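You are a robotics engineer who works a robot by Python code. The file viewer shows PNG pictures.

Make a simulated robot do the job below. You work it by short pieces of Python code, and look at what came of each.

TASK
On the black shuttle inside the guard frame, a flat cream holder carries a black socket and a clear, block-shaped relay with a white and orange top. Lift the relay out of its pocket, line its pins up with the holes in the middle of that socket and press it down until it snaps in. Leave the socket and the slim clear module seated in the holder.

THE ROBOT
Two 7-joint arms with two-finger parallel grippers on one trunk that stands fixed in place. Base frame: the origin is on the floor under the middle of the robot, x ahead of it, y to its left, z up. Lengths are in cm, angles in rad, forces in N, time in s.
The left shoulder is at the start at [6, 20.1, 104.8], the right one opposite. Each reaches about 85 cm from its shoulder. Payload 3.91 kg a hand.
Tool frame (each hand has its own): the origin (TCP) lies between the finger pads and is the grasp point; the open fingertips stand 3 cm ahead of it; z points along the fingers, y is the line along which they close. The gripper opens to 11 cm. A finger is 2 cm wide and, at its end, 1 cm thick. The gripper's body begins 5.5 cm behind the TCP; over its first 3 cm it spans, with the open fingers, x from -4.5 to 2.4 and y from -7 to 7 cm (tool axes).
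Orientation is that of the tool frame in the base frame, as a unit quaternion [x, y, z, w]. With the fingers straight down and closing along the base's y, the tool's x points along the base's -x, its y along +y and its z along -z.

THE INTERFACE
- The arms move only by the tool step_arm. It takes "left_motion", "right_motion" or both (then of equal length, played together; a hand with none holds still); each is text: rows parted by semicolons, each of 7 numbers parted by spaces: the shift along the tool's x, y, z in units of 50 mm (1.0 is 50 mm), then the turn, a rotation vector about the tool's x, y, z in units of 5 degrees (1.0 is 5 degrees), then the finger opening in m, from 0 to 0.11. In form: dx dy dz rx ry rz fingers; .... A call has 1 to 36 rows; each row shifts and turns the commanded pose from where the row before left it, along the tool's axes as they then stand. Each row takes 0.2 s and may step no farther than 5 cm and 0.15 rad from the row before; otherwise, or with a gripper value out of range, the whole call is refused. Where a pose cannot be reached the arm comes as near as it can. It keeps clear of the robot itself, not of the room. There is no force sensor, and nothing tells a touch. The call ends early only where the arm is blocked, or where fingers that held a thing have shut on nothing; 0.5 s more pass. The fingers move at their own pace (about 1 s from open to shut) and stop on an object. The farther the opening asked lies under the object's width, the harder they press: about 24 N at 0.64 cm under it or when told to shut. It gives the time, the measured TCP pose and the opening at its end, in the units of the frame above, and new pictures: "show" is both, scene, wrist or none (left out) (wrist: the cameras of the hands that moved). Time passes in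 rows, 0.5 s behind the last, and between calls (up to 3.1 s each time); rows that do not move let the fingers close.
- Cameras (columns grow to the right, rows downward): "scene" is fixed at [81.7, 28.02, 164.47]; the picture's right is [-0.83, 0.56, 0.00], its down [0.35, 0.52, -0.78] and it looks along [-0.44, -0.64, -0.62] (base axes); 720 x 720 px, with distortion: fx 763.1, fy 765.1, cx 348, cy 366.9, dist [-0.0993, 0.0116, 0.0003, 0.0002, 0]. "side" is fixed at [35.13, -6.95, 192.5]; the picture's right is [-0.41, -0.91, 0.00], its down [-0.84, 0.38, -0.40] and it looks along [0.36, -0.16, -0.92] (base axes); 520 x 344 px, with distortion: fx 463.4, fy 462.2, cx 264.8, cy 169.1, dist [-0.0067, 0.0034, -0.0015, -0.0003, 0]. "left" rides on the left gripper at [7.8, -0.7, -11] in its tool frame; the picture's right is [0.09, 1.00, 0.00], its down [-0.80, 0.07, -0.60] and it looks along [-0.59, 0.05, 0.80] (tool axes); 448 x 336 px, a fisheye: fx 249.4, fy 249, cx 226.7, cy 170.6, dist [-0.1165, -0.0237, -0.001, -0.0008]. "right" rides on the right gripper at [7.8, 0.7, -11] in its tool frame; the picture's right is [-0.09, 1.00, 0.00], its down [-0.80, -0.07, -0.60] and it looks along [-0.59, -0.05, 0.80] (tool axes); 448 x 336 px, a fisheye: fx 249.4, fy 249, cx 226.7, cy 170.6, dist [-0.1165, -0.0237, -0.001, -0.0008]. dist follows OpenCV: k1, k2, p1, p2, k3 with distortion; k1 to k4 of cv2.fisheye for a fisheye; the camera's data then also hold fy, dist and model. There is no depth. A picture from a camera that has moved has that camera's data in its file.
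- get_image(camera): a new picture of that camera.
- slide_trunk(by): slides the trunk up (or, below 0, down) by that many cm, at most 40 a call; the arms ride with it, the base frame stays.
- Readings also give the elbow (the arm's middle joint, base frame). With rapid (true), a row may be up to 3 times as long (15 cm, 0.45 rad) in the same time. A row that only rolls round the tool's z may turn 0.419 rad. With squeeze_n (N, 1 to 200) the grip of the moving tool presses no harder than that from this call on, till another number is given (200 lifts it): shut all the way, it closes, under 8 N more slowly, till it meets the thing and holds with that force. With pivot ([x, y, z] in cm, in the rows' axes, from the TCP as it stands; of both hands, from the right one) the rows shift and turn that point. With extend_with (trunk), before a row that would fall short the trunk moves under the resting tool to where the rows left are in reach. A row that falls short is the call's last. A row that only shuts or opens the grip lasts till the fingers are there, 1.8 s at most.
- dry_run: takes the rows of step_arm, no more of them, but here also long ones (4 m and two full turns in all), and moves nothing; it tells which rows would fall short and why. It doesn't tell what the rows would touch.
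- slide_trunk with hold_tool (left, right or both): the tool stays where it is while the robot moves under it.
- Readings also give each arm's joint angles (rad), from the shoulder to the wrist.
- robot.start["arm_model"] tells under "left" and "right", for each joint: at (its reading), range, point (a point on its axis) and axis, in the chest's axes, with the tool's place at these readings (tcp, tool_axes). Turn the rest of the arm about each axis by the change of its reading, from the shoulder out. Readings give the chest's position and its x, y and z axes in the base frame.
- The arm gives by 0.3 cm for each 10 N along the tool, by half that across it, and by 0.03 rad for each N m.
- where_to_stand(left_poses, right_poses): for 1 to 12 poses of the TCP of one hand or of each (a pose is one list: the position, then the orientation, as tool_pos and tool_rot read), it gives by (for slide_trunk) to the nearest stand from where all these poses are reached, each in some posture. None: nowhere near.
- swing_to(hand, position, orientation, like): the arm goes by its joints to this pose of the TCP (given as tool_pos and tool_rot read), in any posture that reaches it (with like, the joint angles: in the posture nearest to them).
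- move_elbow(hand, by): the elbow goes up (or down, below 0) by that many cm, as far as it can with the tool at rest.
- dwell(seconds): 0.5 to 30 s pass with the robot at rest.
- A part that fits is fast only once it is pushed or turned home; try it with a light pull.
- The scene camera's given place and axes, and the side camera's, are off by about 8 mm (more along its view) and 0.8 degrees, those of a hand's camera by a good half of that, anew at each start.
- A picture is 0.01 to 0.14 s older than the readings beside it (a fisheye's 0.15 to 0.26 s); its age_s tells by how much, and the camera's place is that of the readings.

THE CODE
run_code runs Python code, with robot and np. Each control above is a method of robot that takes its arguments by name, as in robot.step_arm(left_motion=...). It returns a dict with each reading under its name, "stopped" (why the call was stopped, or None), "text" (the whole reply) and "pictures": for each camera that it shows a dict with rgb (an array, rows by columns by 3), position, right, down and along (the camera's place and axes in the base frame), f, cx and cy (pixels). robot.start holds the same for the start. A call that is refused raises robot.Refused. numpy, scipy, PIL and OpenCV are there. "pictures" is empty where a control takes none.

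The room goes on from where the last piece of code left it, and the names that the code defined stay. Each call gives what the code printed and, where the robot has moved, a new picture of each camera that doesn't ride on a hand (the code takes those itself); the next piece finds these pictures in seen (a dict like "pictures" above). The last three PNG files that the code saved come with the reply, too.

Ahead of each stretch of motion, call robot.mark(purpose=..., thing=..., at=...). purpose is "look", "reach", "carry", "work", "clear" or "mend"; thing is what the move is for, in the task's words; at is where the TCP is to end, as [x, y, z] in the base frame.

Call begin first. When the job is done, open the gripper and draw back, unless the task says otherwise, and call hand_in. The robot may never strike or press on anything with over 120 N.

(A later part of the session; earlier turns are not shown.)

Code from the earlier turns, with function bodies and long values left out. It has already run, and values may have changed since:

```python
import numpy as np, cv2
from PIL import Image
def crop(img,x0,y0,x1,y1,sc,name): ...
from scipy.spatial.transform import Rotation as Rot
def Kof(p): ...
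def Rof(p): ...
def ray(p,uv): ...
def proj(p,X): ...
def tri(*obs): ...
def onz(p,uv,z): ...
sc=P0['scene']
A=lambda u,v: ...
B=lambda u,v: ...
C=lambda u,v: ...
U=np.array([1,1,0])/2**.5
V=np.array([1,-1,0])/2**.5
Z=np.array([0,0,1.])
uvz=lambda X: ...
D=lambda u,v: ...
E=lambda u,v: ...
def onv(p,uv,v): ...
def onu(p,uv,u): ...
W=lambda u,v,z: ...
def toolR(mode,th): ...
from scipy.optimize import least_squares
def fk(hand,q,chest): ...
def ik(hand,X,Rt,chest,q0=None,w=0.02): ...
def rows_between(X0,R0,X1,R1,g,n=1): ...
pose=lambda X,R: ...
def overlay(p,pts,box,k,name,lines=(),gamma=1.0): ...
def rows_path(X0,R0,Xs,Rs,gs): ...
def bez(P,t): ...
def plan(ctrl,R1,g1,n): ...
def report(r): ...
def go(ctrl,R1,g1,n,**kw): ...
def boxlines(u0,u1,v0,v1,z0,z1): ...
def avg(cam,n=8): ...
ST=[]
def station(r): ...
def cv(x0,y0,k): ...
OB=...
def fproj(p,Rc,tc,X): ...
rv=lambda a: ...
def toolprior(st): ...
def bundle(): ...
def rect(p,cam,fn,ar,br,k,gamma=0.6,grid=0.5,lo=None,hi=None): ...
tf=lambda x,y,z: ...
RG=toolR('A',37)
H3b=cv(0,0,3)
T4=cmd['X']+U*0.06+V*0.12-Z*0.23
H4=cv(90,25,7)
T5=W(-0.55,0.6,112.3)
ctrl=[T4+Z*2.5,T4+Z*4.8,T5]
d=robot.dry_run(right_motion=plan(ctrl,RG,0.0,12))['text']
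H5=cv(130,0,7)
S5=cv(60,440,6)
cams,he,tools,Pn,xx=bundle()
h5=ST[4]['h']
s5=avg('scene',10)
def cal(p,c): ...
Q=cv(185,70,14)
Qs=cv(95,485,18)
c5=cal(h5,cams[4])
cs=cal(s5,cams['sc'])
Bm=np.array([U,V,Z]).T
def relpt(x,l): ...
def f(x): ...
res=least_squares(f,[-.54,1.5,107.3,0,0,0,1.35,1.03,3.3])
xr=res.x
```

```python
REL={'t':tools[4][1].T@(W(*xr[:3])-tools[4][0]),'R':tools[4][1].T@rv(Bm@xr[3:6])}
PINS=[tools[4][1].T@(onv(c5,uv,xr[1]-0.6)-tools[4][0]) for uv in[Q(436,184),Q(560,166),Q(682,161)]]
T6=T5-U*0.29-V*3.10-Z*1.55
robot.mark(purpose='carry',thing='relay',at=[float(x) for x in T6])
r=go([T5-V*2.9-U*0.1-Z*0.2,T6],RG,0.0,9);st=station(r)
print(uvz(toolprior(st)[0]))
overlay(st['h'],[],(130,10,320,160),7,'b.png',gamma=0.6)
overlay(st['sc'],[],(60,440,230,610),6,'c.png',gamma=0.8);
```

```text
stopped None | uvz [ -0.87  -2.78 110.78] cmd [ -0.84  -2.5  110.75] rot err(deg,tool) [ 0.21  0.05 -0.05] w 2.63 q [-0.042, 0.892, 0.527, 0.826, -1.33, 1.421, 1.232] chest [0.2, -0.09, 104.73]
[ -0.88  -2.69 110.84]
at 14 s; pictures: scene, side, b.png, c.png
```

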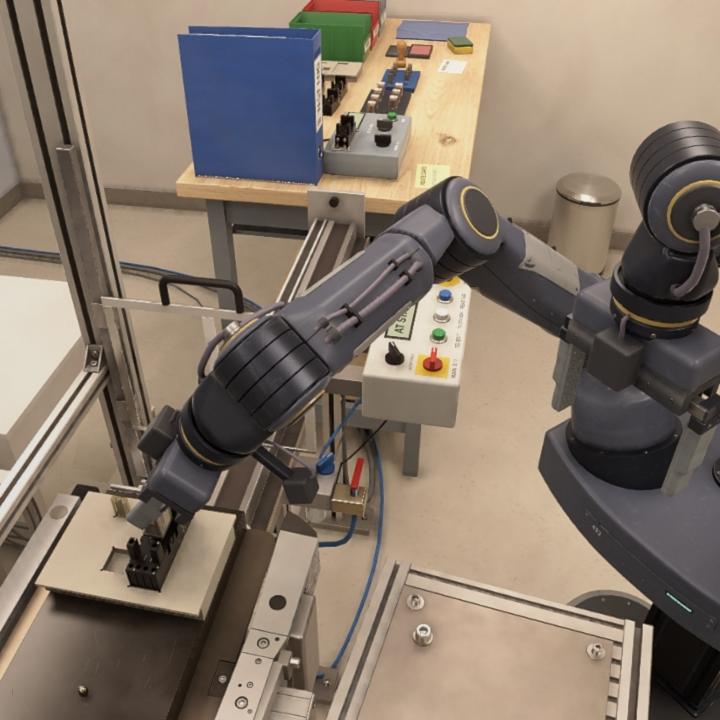

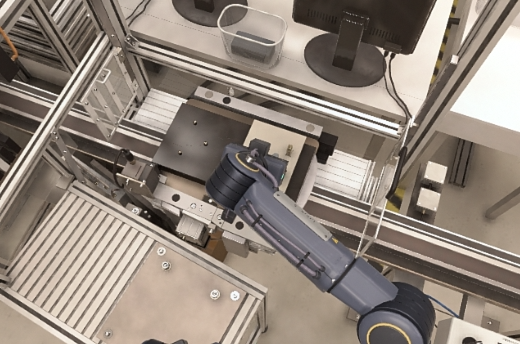

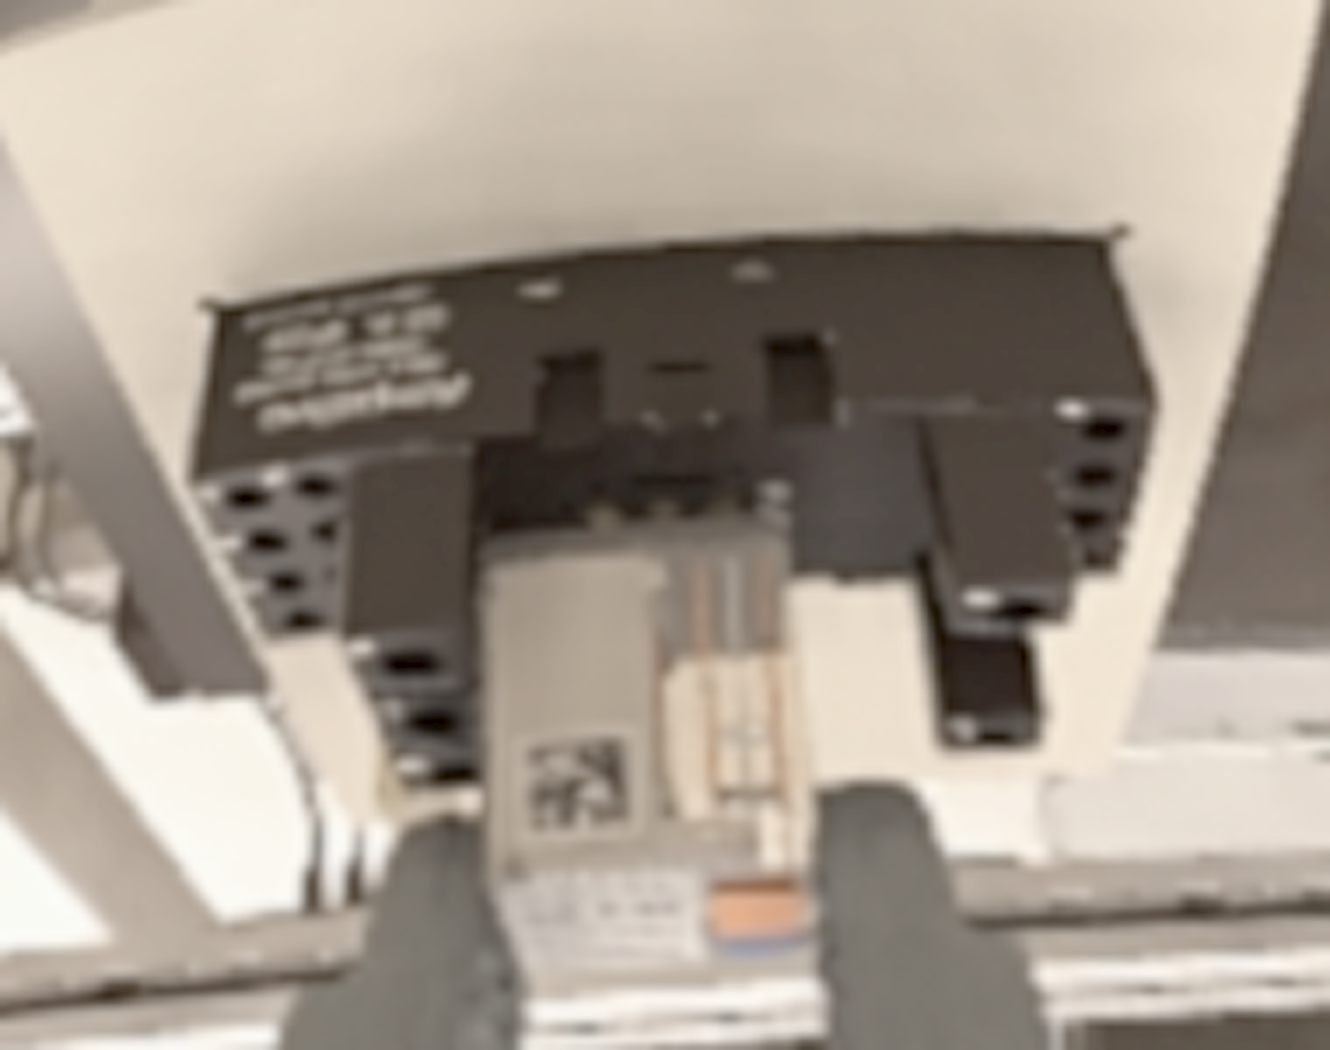

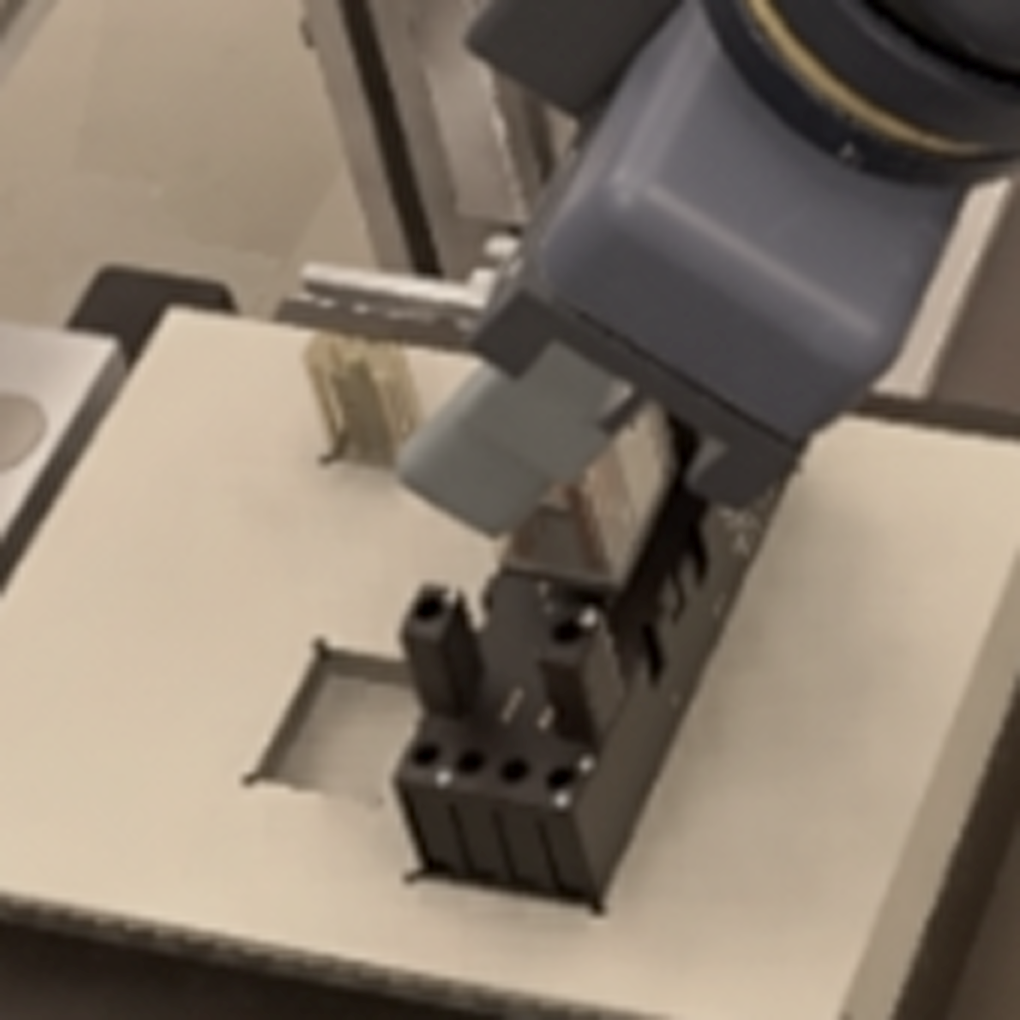

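```python
h6=ST[5]['h'];s6=avg('scene',10)
def blob(p,uv,rad=2.6,dark=True):
    g=p['fl'].mean(2) if 'fl' in p else p['rgb'].mean(2)
    g=cv2.GaussianBlur(np.minimum(g,60).astype(np.float32),(0,0),0.9) if dark else g
    x0,y0=int(uv[0])-5,int(uv[1])-5;c=cv2.resize(g[y0:y0+12,x0:x0+12].astype(np.float32),None,fx=10,fy=10,interpolation=cv2.INTER_CUBIC)
    yy,xx_=np.mgrid[:120,:120];X=x0+(xx_+.5)/10-.5;Y=y0+(yy+.5)/10-.5;uv=np.array(uv,float)
    for i in range(6):
        m=(X-uv[0])**2+(Y-uv[1])**2<rad**2;t=np.percentile(c[m],45);w=np.clip(t-c,0,None)*m;uv=np.array([(w*X).sum(),(w*Y).sum()])/w.sum()
    return uv
for n in('e1','e2','e3','e4','tN','tF'): print(n,(blob(s5,OB['sc'][n])-blob(sc,OB['sc'][n])).round(2),(blob(s6,OB['sc'][n])-blob(s5,OB['sc'][n])).round(2))
for d,nm in((U,'U'),(V,'V'),(Z,'Z')): print(nm,(proj(cs,Pn['tN']+.1*d)-proj(cs,Pn['tN'])).round(2))
H6=cv(130,10,7)
o6=dict(e1=H6(1104,428),e2=H6(1095,475),e3=H6(1086,519),tN=H6(1020,607),b1=H6(412,663),b2=H6(433,722),b3=H6(453,774),k1=H6(540,289),k2=H6(753,270))
def pnp(st,o,wpos=.15,wrot=.3):
    X0_,R0_=toolprior(st);ns=list(o)
    def f(x):
        X=X0_+x[:3];R=rv(x[3:])@R0_
        return np.r_[((fproj(st['h'],R@he[0],X+R@he[1],np.array([Pn[n] for n in ns]))-np.array([o[n] for n in ns]))/.25).ravel(),x[:3]/wpos,x[3:]/wrot]
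    res=least_squares(f,np.zeros(6),loss='soft_l1');x=res.x;X=X0_+x[:3];R=rv(x[3:])@R0_
    print('res',(res.fun[:-6]*.25).round(1));print('tool',uvz(X),'relay base',uvz(X+R@REL['t']),'relay rot uvz',(Bm.T@np.degrees(Rot.from_matrix(R@REL['R']).as_rotvec())).round(2),'pins',[uvz(X+R@p).tolist() for p in PINS]);return X,R
pnp(ST[5],o6,1,2);pnp(ST[5],o6);pnp(ST[5],dict(s3=H6(209,304),s2=H6(1119,233)))
print(cv2.phaseCorrelate(h5['fl'][105:145,200:226].mean(2).astype(np.float64),h6['fl'][105:145,200:226].mean(2).astype(np.float64),cv2.createHanningWindow((26,40),cv2.CV_64F)))
Image.fromarray(np.hstack([overlay(p,[],(115,505,190,600),9,None,gamma=0.6) for p in(s5,s6)])).save('a.png')
overlay(h6,[],(175,55,260,125),14,'b.png',gamma=0.5);
overlay(h6,[],(0,0,448,200),3,'c.png',gamma=0.7);
```

```text
e1 [-0.14 -0.3 ] [ 0.43 -0.11]
e2 [ 0.22 -0.18] [ 0.08 -0.23]
e3 [ 0.1  -0.01] [ 0.2  -0.52]
e4 [0.03 0.03] [ 0.25 -0.37]
tN [-0.14  0.02] [ 0.48 -0.61]
tF [ 0.25 -0.02] [ 0.38 -0.24]
U [-0.39  0.84]
V [-0.99 -0.17]
Z [-0.18 -0.67]
res [ 0.2 -0.1  0.  -0.1 -0.2 -0.1 -0.1  0.2  0.  -0.1  0.1  0.  -0.1  0.1
 -0.1  0.   0.2  0. ]
tool [ -0.99  -2.6  110.95] relay base [ -0.95  -1.69 105.78] relay rot uvz [ 0.26 -0.38  0.13] pins [[-1.25, -2.3, 105.24], [-0.67, -2.3, 105.21], [-0.11, -2.3, 105.24]]
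res [ 0.2 -0.1  0.  -0.1 -0.1 -0.1 -0.3  0.3 -0.  -0.   0.1  0.  -0.   0.
 -0.   0.   0.2 -0. ]
tool [ -0.97  -2.65 110.96] relay base [ -0.95  -1.71 105.79] relay rot uvz [-0.09 -0.57 -0.1 ] pins [[-1.25, -2.31, 105.25], [-0.67, -2.31, 105.21], [-0.1, -2.31, 105.24]]
res [-0.   0.1  0.  -0. ]
tool [ -0.95  -2.65 110.94] relay base [ -0.96  -1.7  105.77] relay rot uvz [-0.29 -0.88 -0.02] pins [[-1.26, -2.3, 105.24], [-0.68, -2.3, 105.2], [-0.12, -2.3, 105.22]]
((0.5133214022629158, 0.005285880536600729), 1.0163071540620128)
at 14 s; pictures: a.png, b.png, c.png
```

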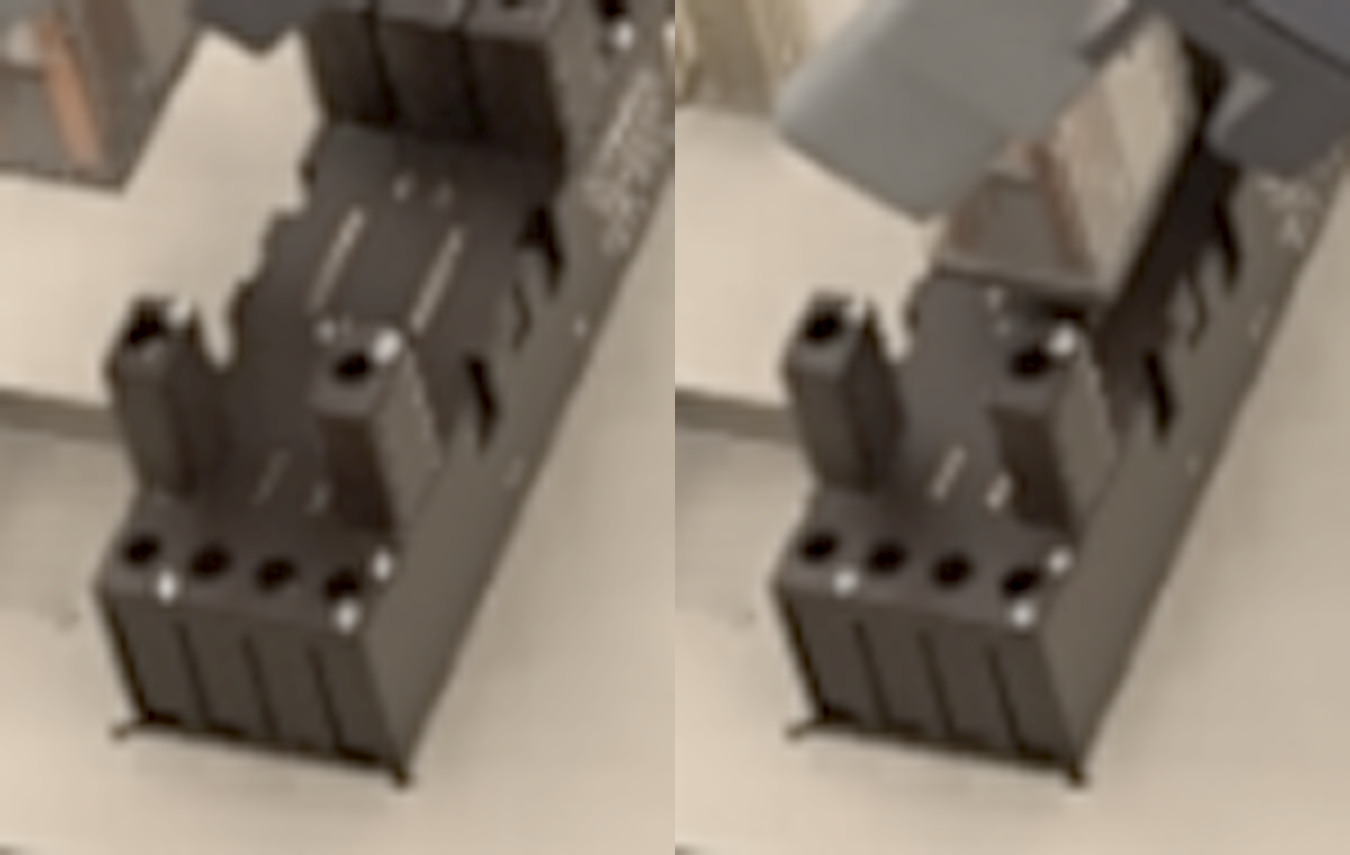

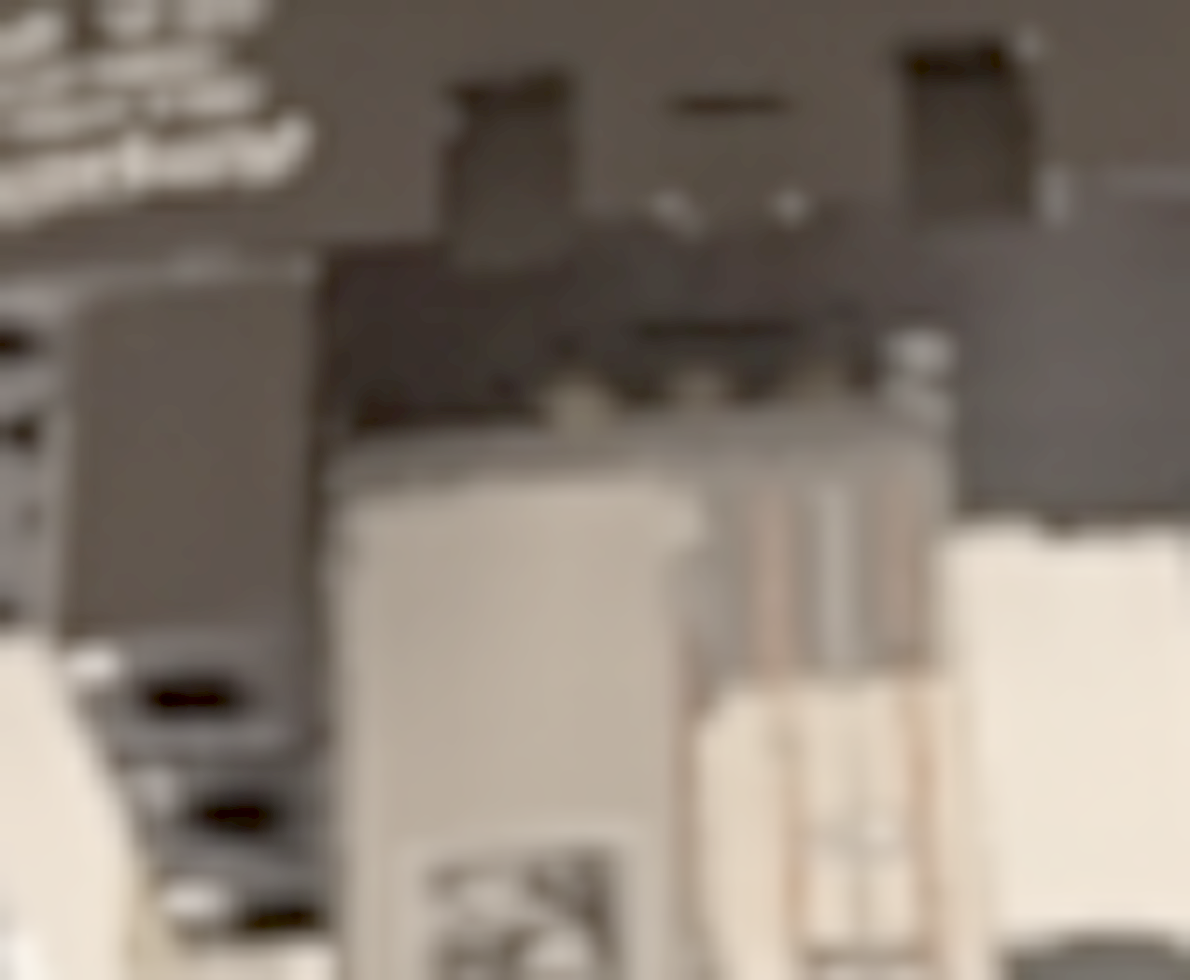

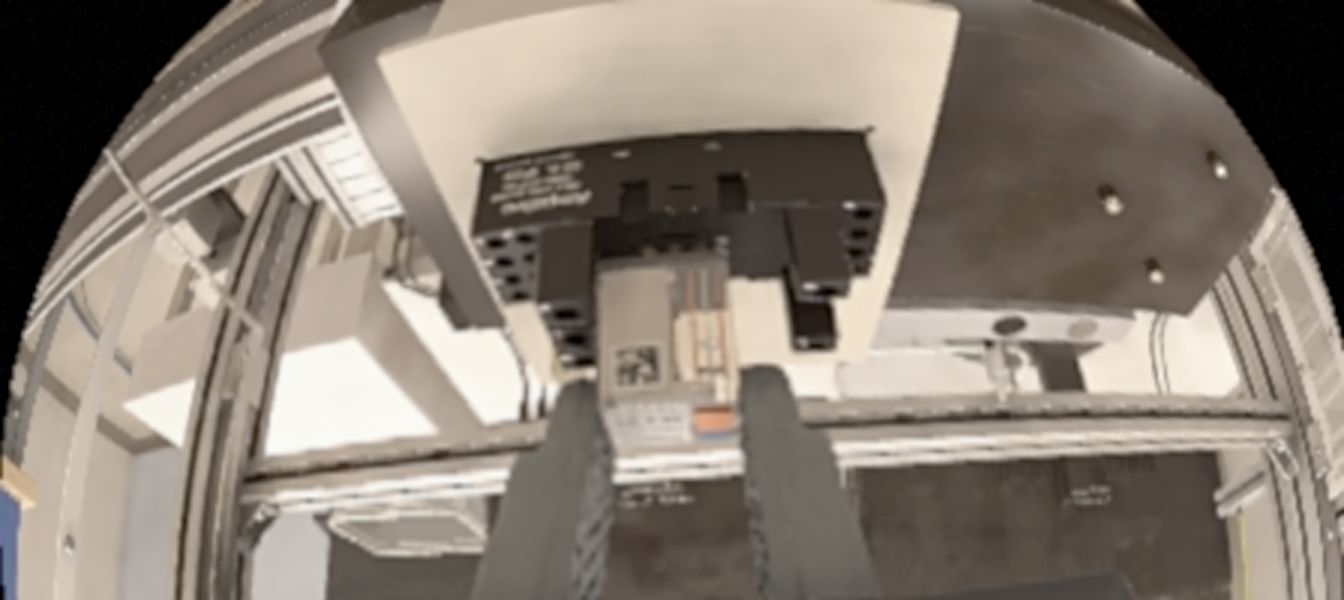

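```python
Q6=cv(115-75,505,9)
o6b=dict(o6)
X6,R6=pnp(ST[5],dict(s3=H6(209,304),s2=H6(1119,233),hNR=H3b(378,57),hNL=H3b(960,13),stud=H3b(1113,202),stud2=H3b(1219,167),stud3=H3b(1155,272),dot2=H3b(1009,325),dot3=H3b(1083,328)),1,2)
rel=lambda X,R,l:X+R@(REL['t']+REL['R']@(Bm@np.array(l)))
for l,uv in(((1.31,-1.03,0),Q6(1107,307)),((1.31,1.03,0),Q6(930,274))):
    P=rel(X6,R6,l);print(uvz(P),uvz(onz(cs,uv,P[2])),uvz(onu(cs,uv,uvz(P)[0])))
T7=T6+U*0.115+V*0.085-Z*0.27
robot.mark(purpose='carry',thing='relay',at=[float(x) for x in T7])
r=go([T7],RG,0.0,3);st=station(r)
print(uvz(toolprior(st)[0]))
overlay(st['h'],[],(130,10,320,160),7,'a.png',gamma=0.6)
overlay(st['h'],[],(175,55,260,125),14,'b.png',gamma=0.5)
overlay(avg('scene',8),[],(115,505,190,600),9,'c.png',gamma=0.6);
```

```text
res [ 0.6  0.3  0.1  0.1 -0.1 -0.1 -0.1 -0.4 -0.6 -0.6  0.5  0.3  0.   0.1
  0.1 -0.1 -0.3  0. ]
tool [ -0.96  -2.75 110.99] relay base [ -0.98  -1.77 105.82] relay rot uvz [-0.48 -0.99 -0.28] pins [[-1.28, -2.37, 105.29], [-0.7, -2.37, 105.24], [-0.14, -2.37, 105.27]]
[  0.33  -2.8  105.79] [  0.53  -2.76 105.79] [  0.33  -2.63 105.51]
[  0.33  -0.74 105.81] [  0.5   -0.7  105.81] [  0.33  -0.58 105.57]
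stopped None | uvz [ -0.71  -2.6  110.57] cmd [ -0.72  -2.41 110.48] rot err(deg,tool) [ 0.21  0.05 -0.05] w 2.63 q [-0.044, 0.901, 0.525, 0.82, -1.33, 1.415, 1.23] chest [0.2, -0.09, 104.73]
[ -0.78  -2.51 110.61]
at 15 s; pictures: scene, side, a.png, b.png, c.png
```

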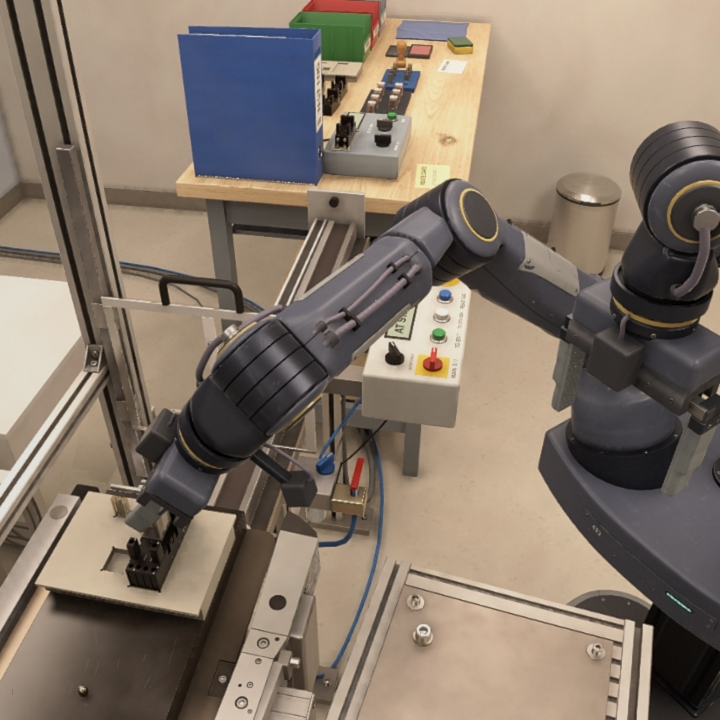

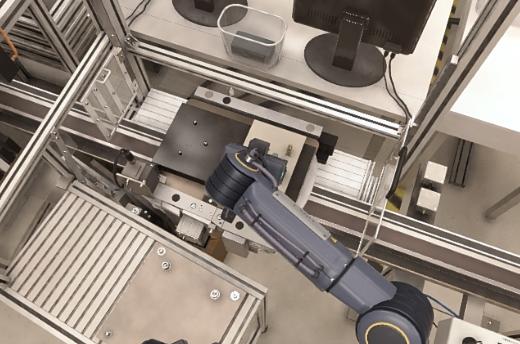

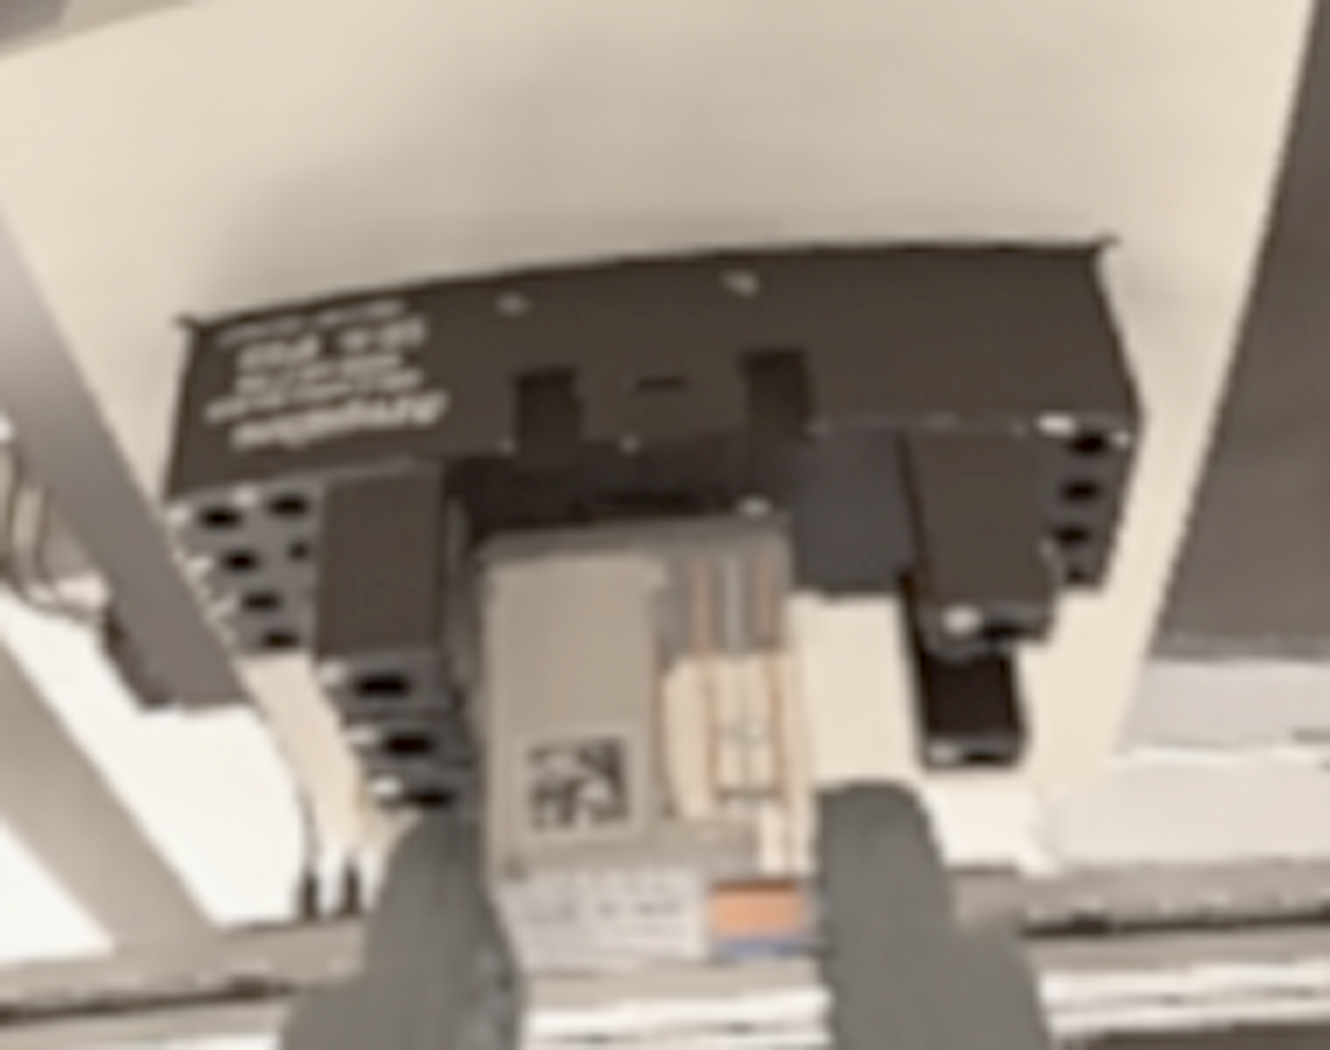

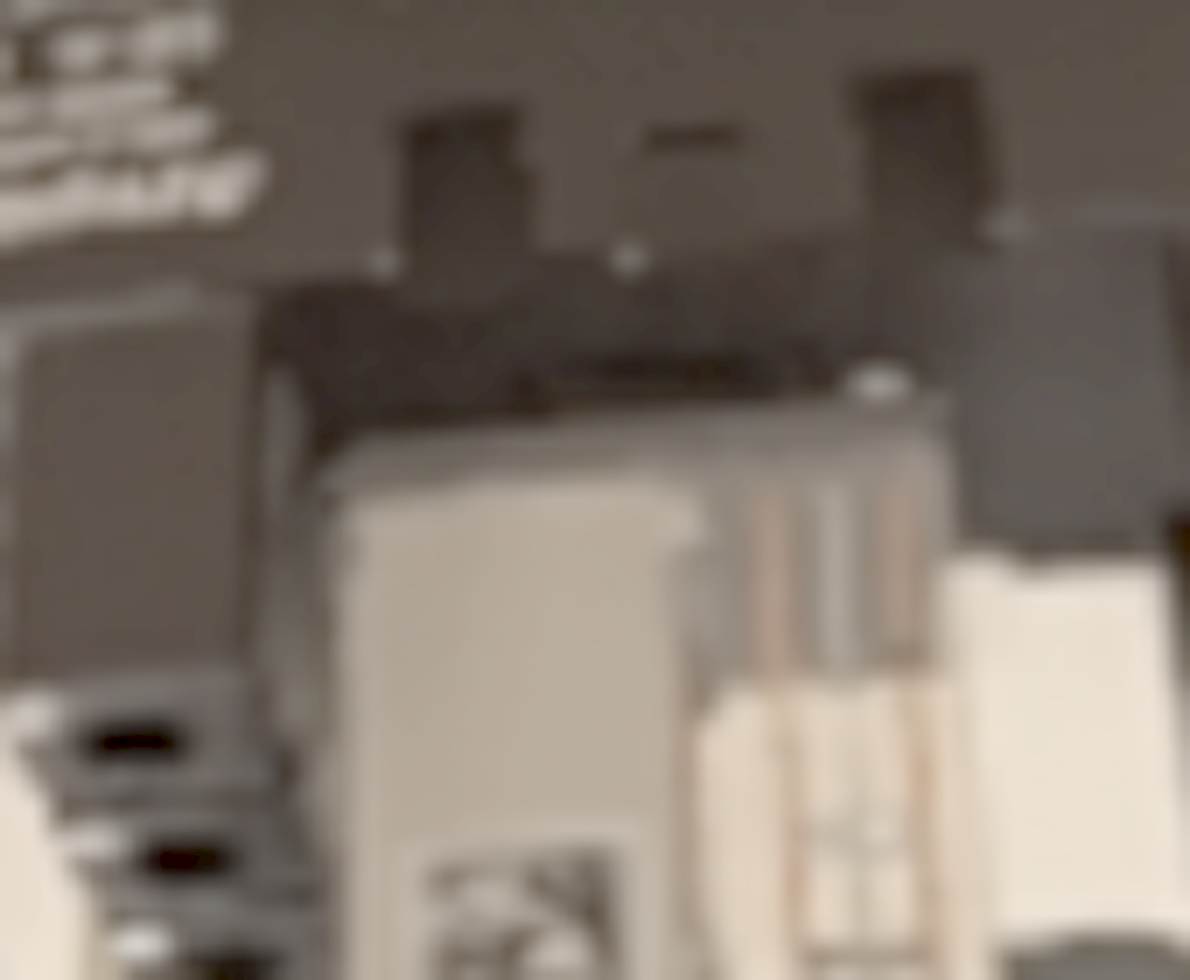

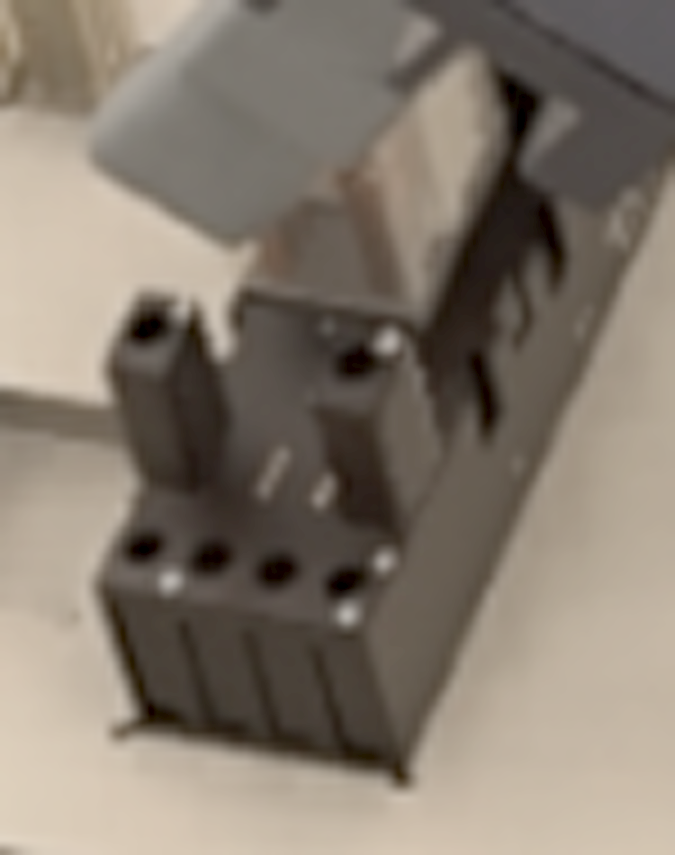

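```python
h7=ST[6]['h'];s7=avg('scene',10)
o7=dict(e1=H6(1087,442),e2=H6(1080,491),e3=H6(1069,535),tN=H6(1000,629),b1=H6(383,685),b2=H6(408,745),b3=H6(429,797),k1=H6(512,303),k2=H6(740,282))
X7,R7=pnp(ST[6],o7);pnp(ST[6],dict(s3=H6(186,321),s2=H6(1106,242)))
Q7=cv(115,505,9)
for l,uv in(((1.31,-1.03,0),Q7(416,327)),((1.31,1.03,0),Q7(240,297))):
    P=rel(X7,R7,l);print(uvz(P),uvz(onz(cs,uv,P[2])),uvz(onu(cs,uv,uvz(P)[0])))
def rellines(X,R):
    L=[]
    for z in(0,3.42):
        c=[rel(X,R,(a*1.33,b*1.04,z)) for a,b in((-1,-1),(1,-1),(1,1),(-1,1))];L+=[(c[i],c[(i+1)%4]) for i in range(4)]
    return L+[(rel(X,R,(a*1.33,b*1.04,0)),rel(X,R,(a*1.33,b*1.04,3.42))) for a in(-1,1) for b in(-1,1)]
fing=lambda X,R:[X+R@np.array([a,2.1,3]) for a in(-.9,.9)]
Image.fromarray(np.hstack([overlay(s5,fing(*tools[4]),(85,483,145,543),9,None,rellines(*tools[4]),gamma=0.6),overlay(s6,fing(X6,R6),(120,495,180,555),9,None,rellines(X6,R6),gamma=0.6),overlay(s7,fing(X7,R7),(118,498,178,558),9,None,rellines(X7,R7),gamma=0.6)])).save('a.png')
c7=cal(h7,(R7@he[0],X7+R7@he[1]))
hh=avg('right',24)
Image.fromarray(np.vstack([rect(hh,(R7@he[0],X7+R7@he[1]),lambda a,b:W(a,-2.22,b),(-3,2),(104.2,106),250,1,lo=5,hi=60),rect(h5,(R7@he[0],X7+R7@he[1]),lambda a,b:W(a,-2.22,b),(-3,2),(104.2,106),250,1)])).save('b.png')
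```

```text
res [ 0.4  0.  -0.  -0.2  0.1 -0.2 -0.2  0.1  0.1  0.1 -0.1 -0.  -0.1 -0.1
  0.6  0.  -0.9  0.1]
tool [ -0.75  -2.55 110.69] relay base [ -0.73  -1.62 105.52] relay rot uvz [-0.05 -0.55 -0.03] pins [[-1.02, -2.22, 104.98], [-0.45, -2.22, 104.94], [0.12, -2.22, 104.97]]
res [-0.  0.  0. -0.]
tool [ -0.77  -2.57 110.69] relay base [ -0.76  -1.62 105.52] relay rot uvz [-0.21 -0.77 -0.11] pins [[-1.06, -2.22, 104.99], [-0.49, -2.23, 104.94], [0.08, -2.23, 104.97]]
[  0.58  -2.64 105.5 ] [  0.62  -2.56 105.5 ] [  0.58  -2.53 105.45]
[  0.58  -0.58 105.5 ] [  0.61  -0.51 105.5 ] [  0.58  -0.49 105.46]
at 15 s; pictures: a.png, b.png
```

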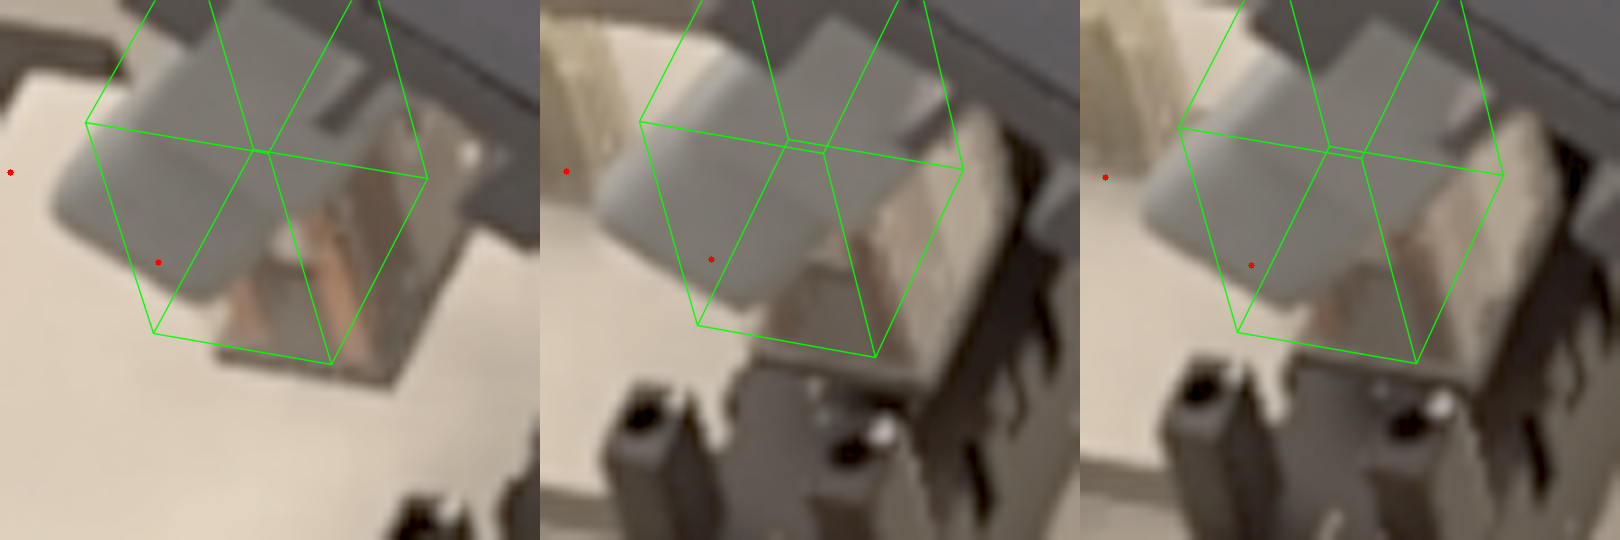

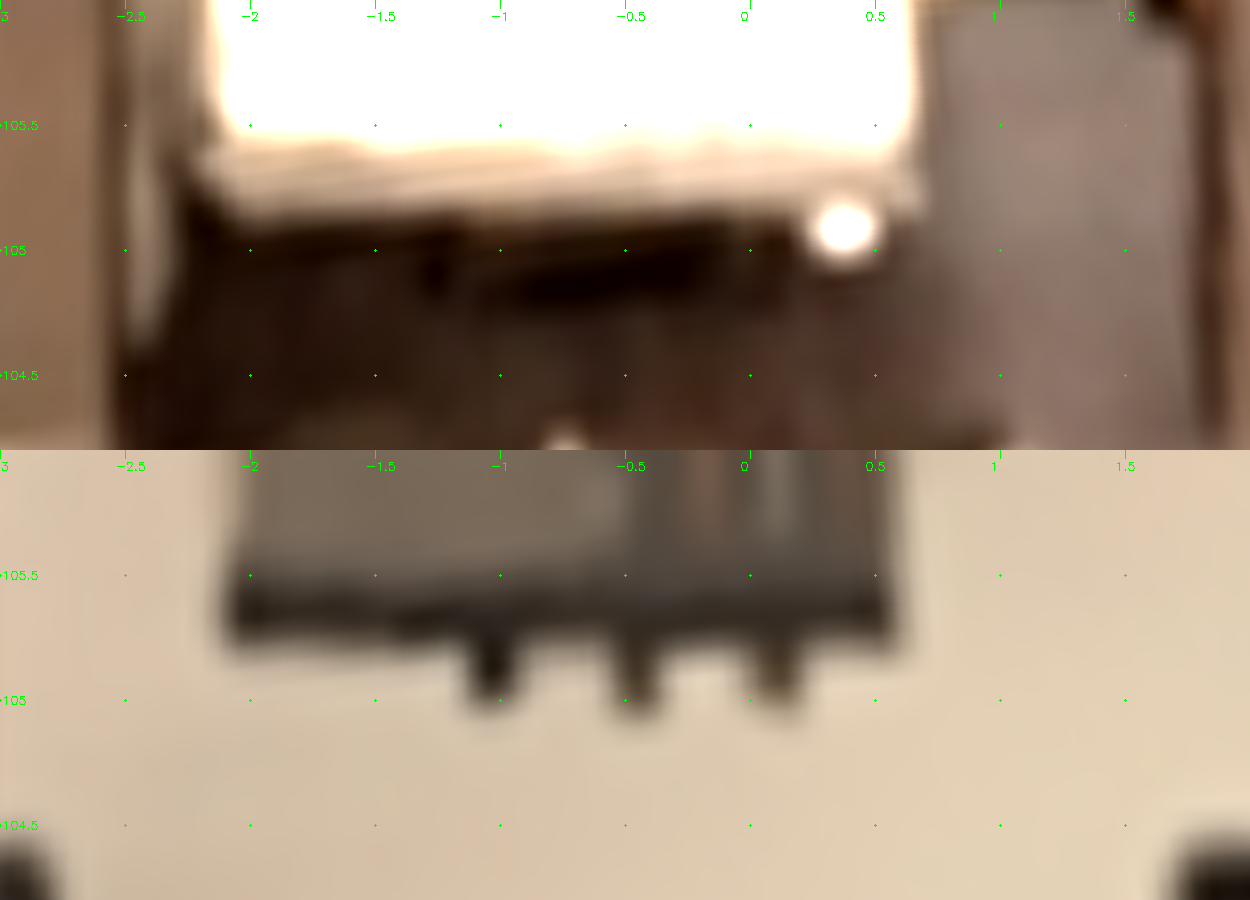

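```python
T8=T7-U*0.075-V*0.02-Z*0.42
robot.mark(purpose='work',thing='relay',at=[float(x) for x in T8-Z*0.4])
r=go([T7-U*0.075-V*0.02-Z*0.02,T7-U*0.075-V*0.02-Z*0.1,T8],RG,0.0,6);st=station(r)
print(uvz(toolprior(st)[0]))
overlay(st['h'],[],(130,10,320,160),7,'a.png',gamma=0.6)
overlay(st['h'],[],(175,55,260,125),14,'b.png',gamma=0.5)
overlay(avg('scene',8),[],(115,505,190,600),9,'c.png',gamma=0.6);
```

```text
stopped None | uvz [ -0.85  -2.72 110.61] cmd [ -0.8   -2.43 110.06] rot err(deg,tool) [-0.12 -0.46 -0.01] w 2.63 q [-0.037, 0.89, 0.524, 0.845, -1.333, 1.401, 1.246] chest [0.15, -0.07, 104.74]
[ -0.83  -2.62 110.42]
at 17 s; pictures: scene, side, a.png, b.png, c.png
```

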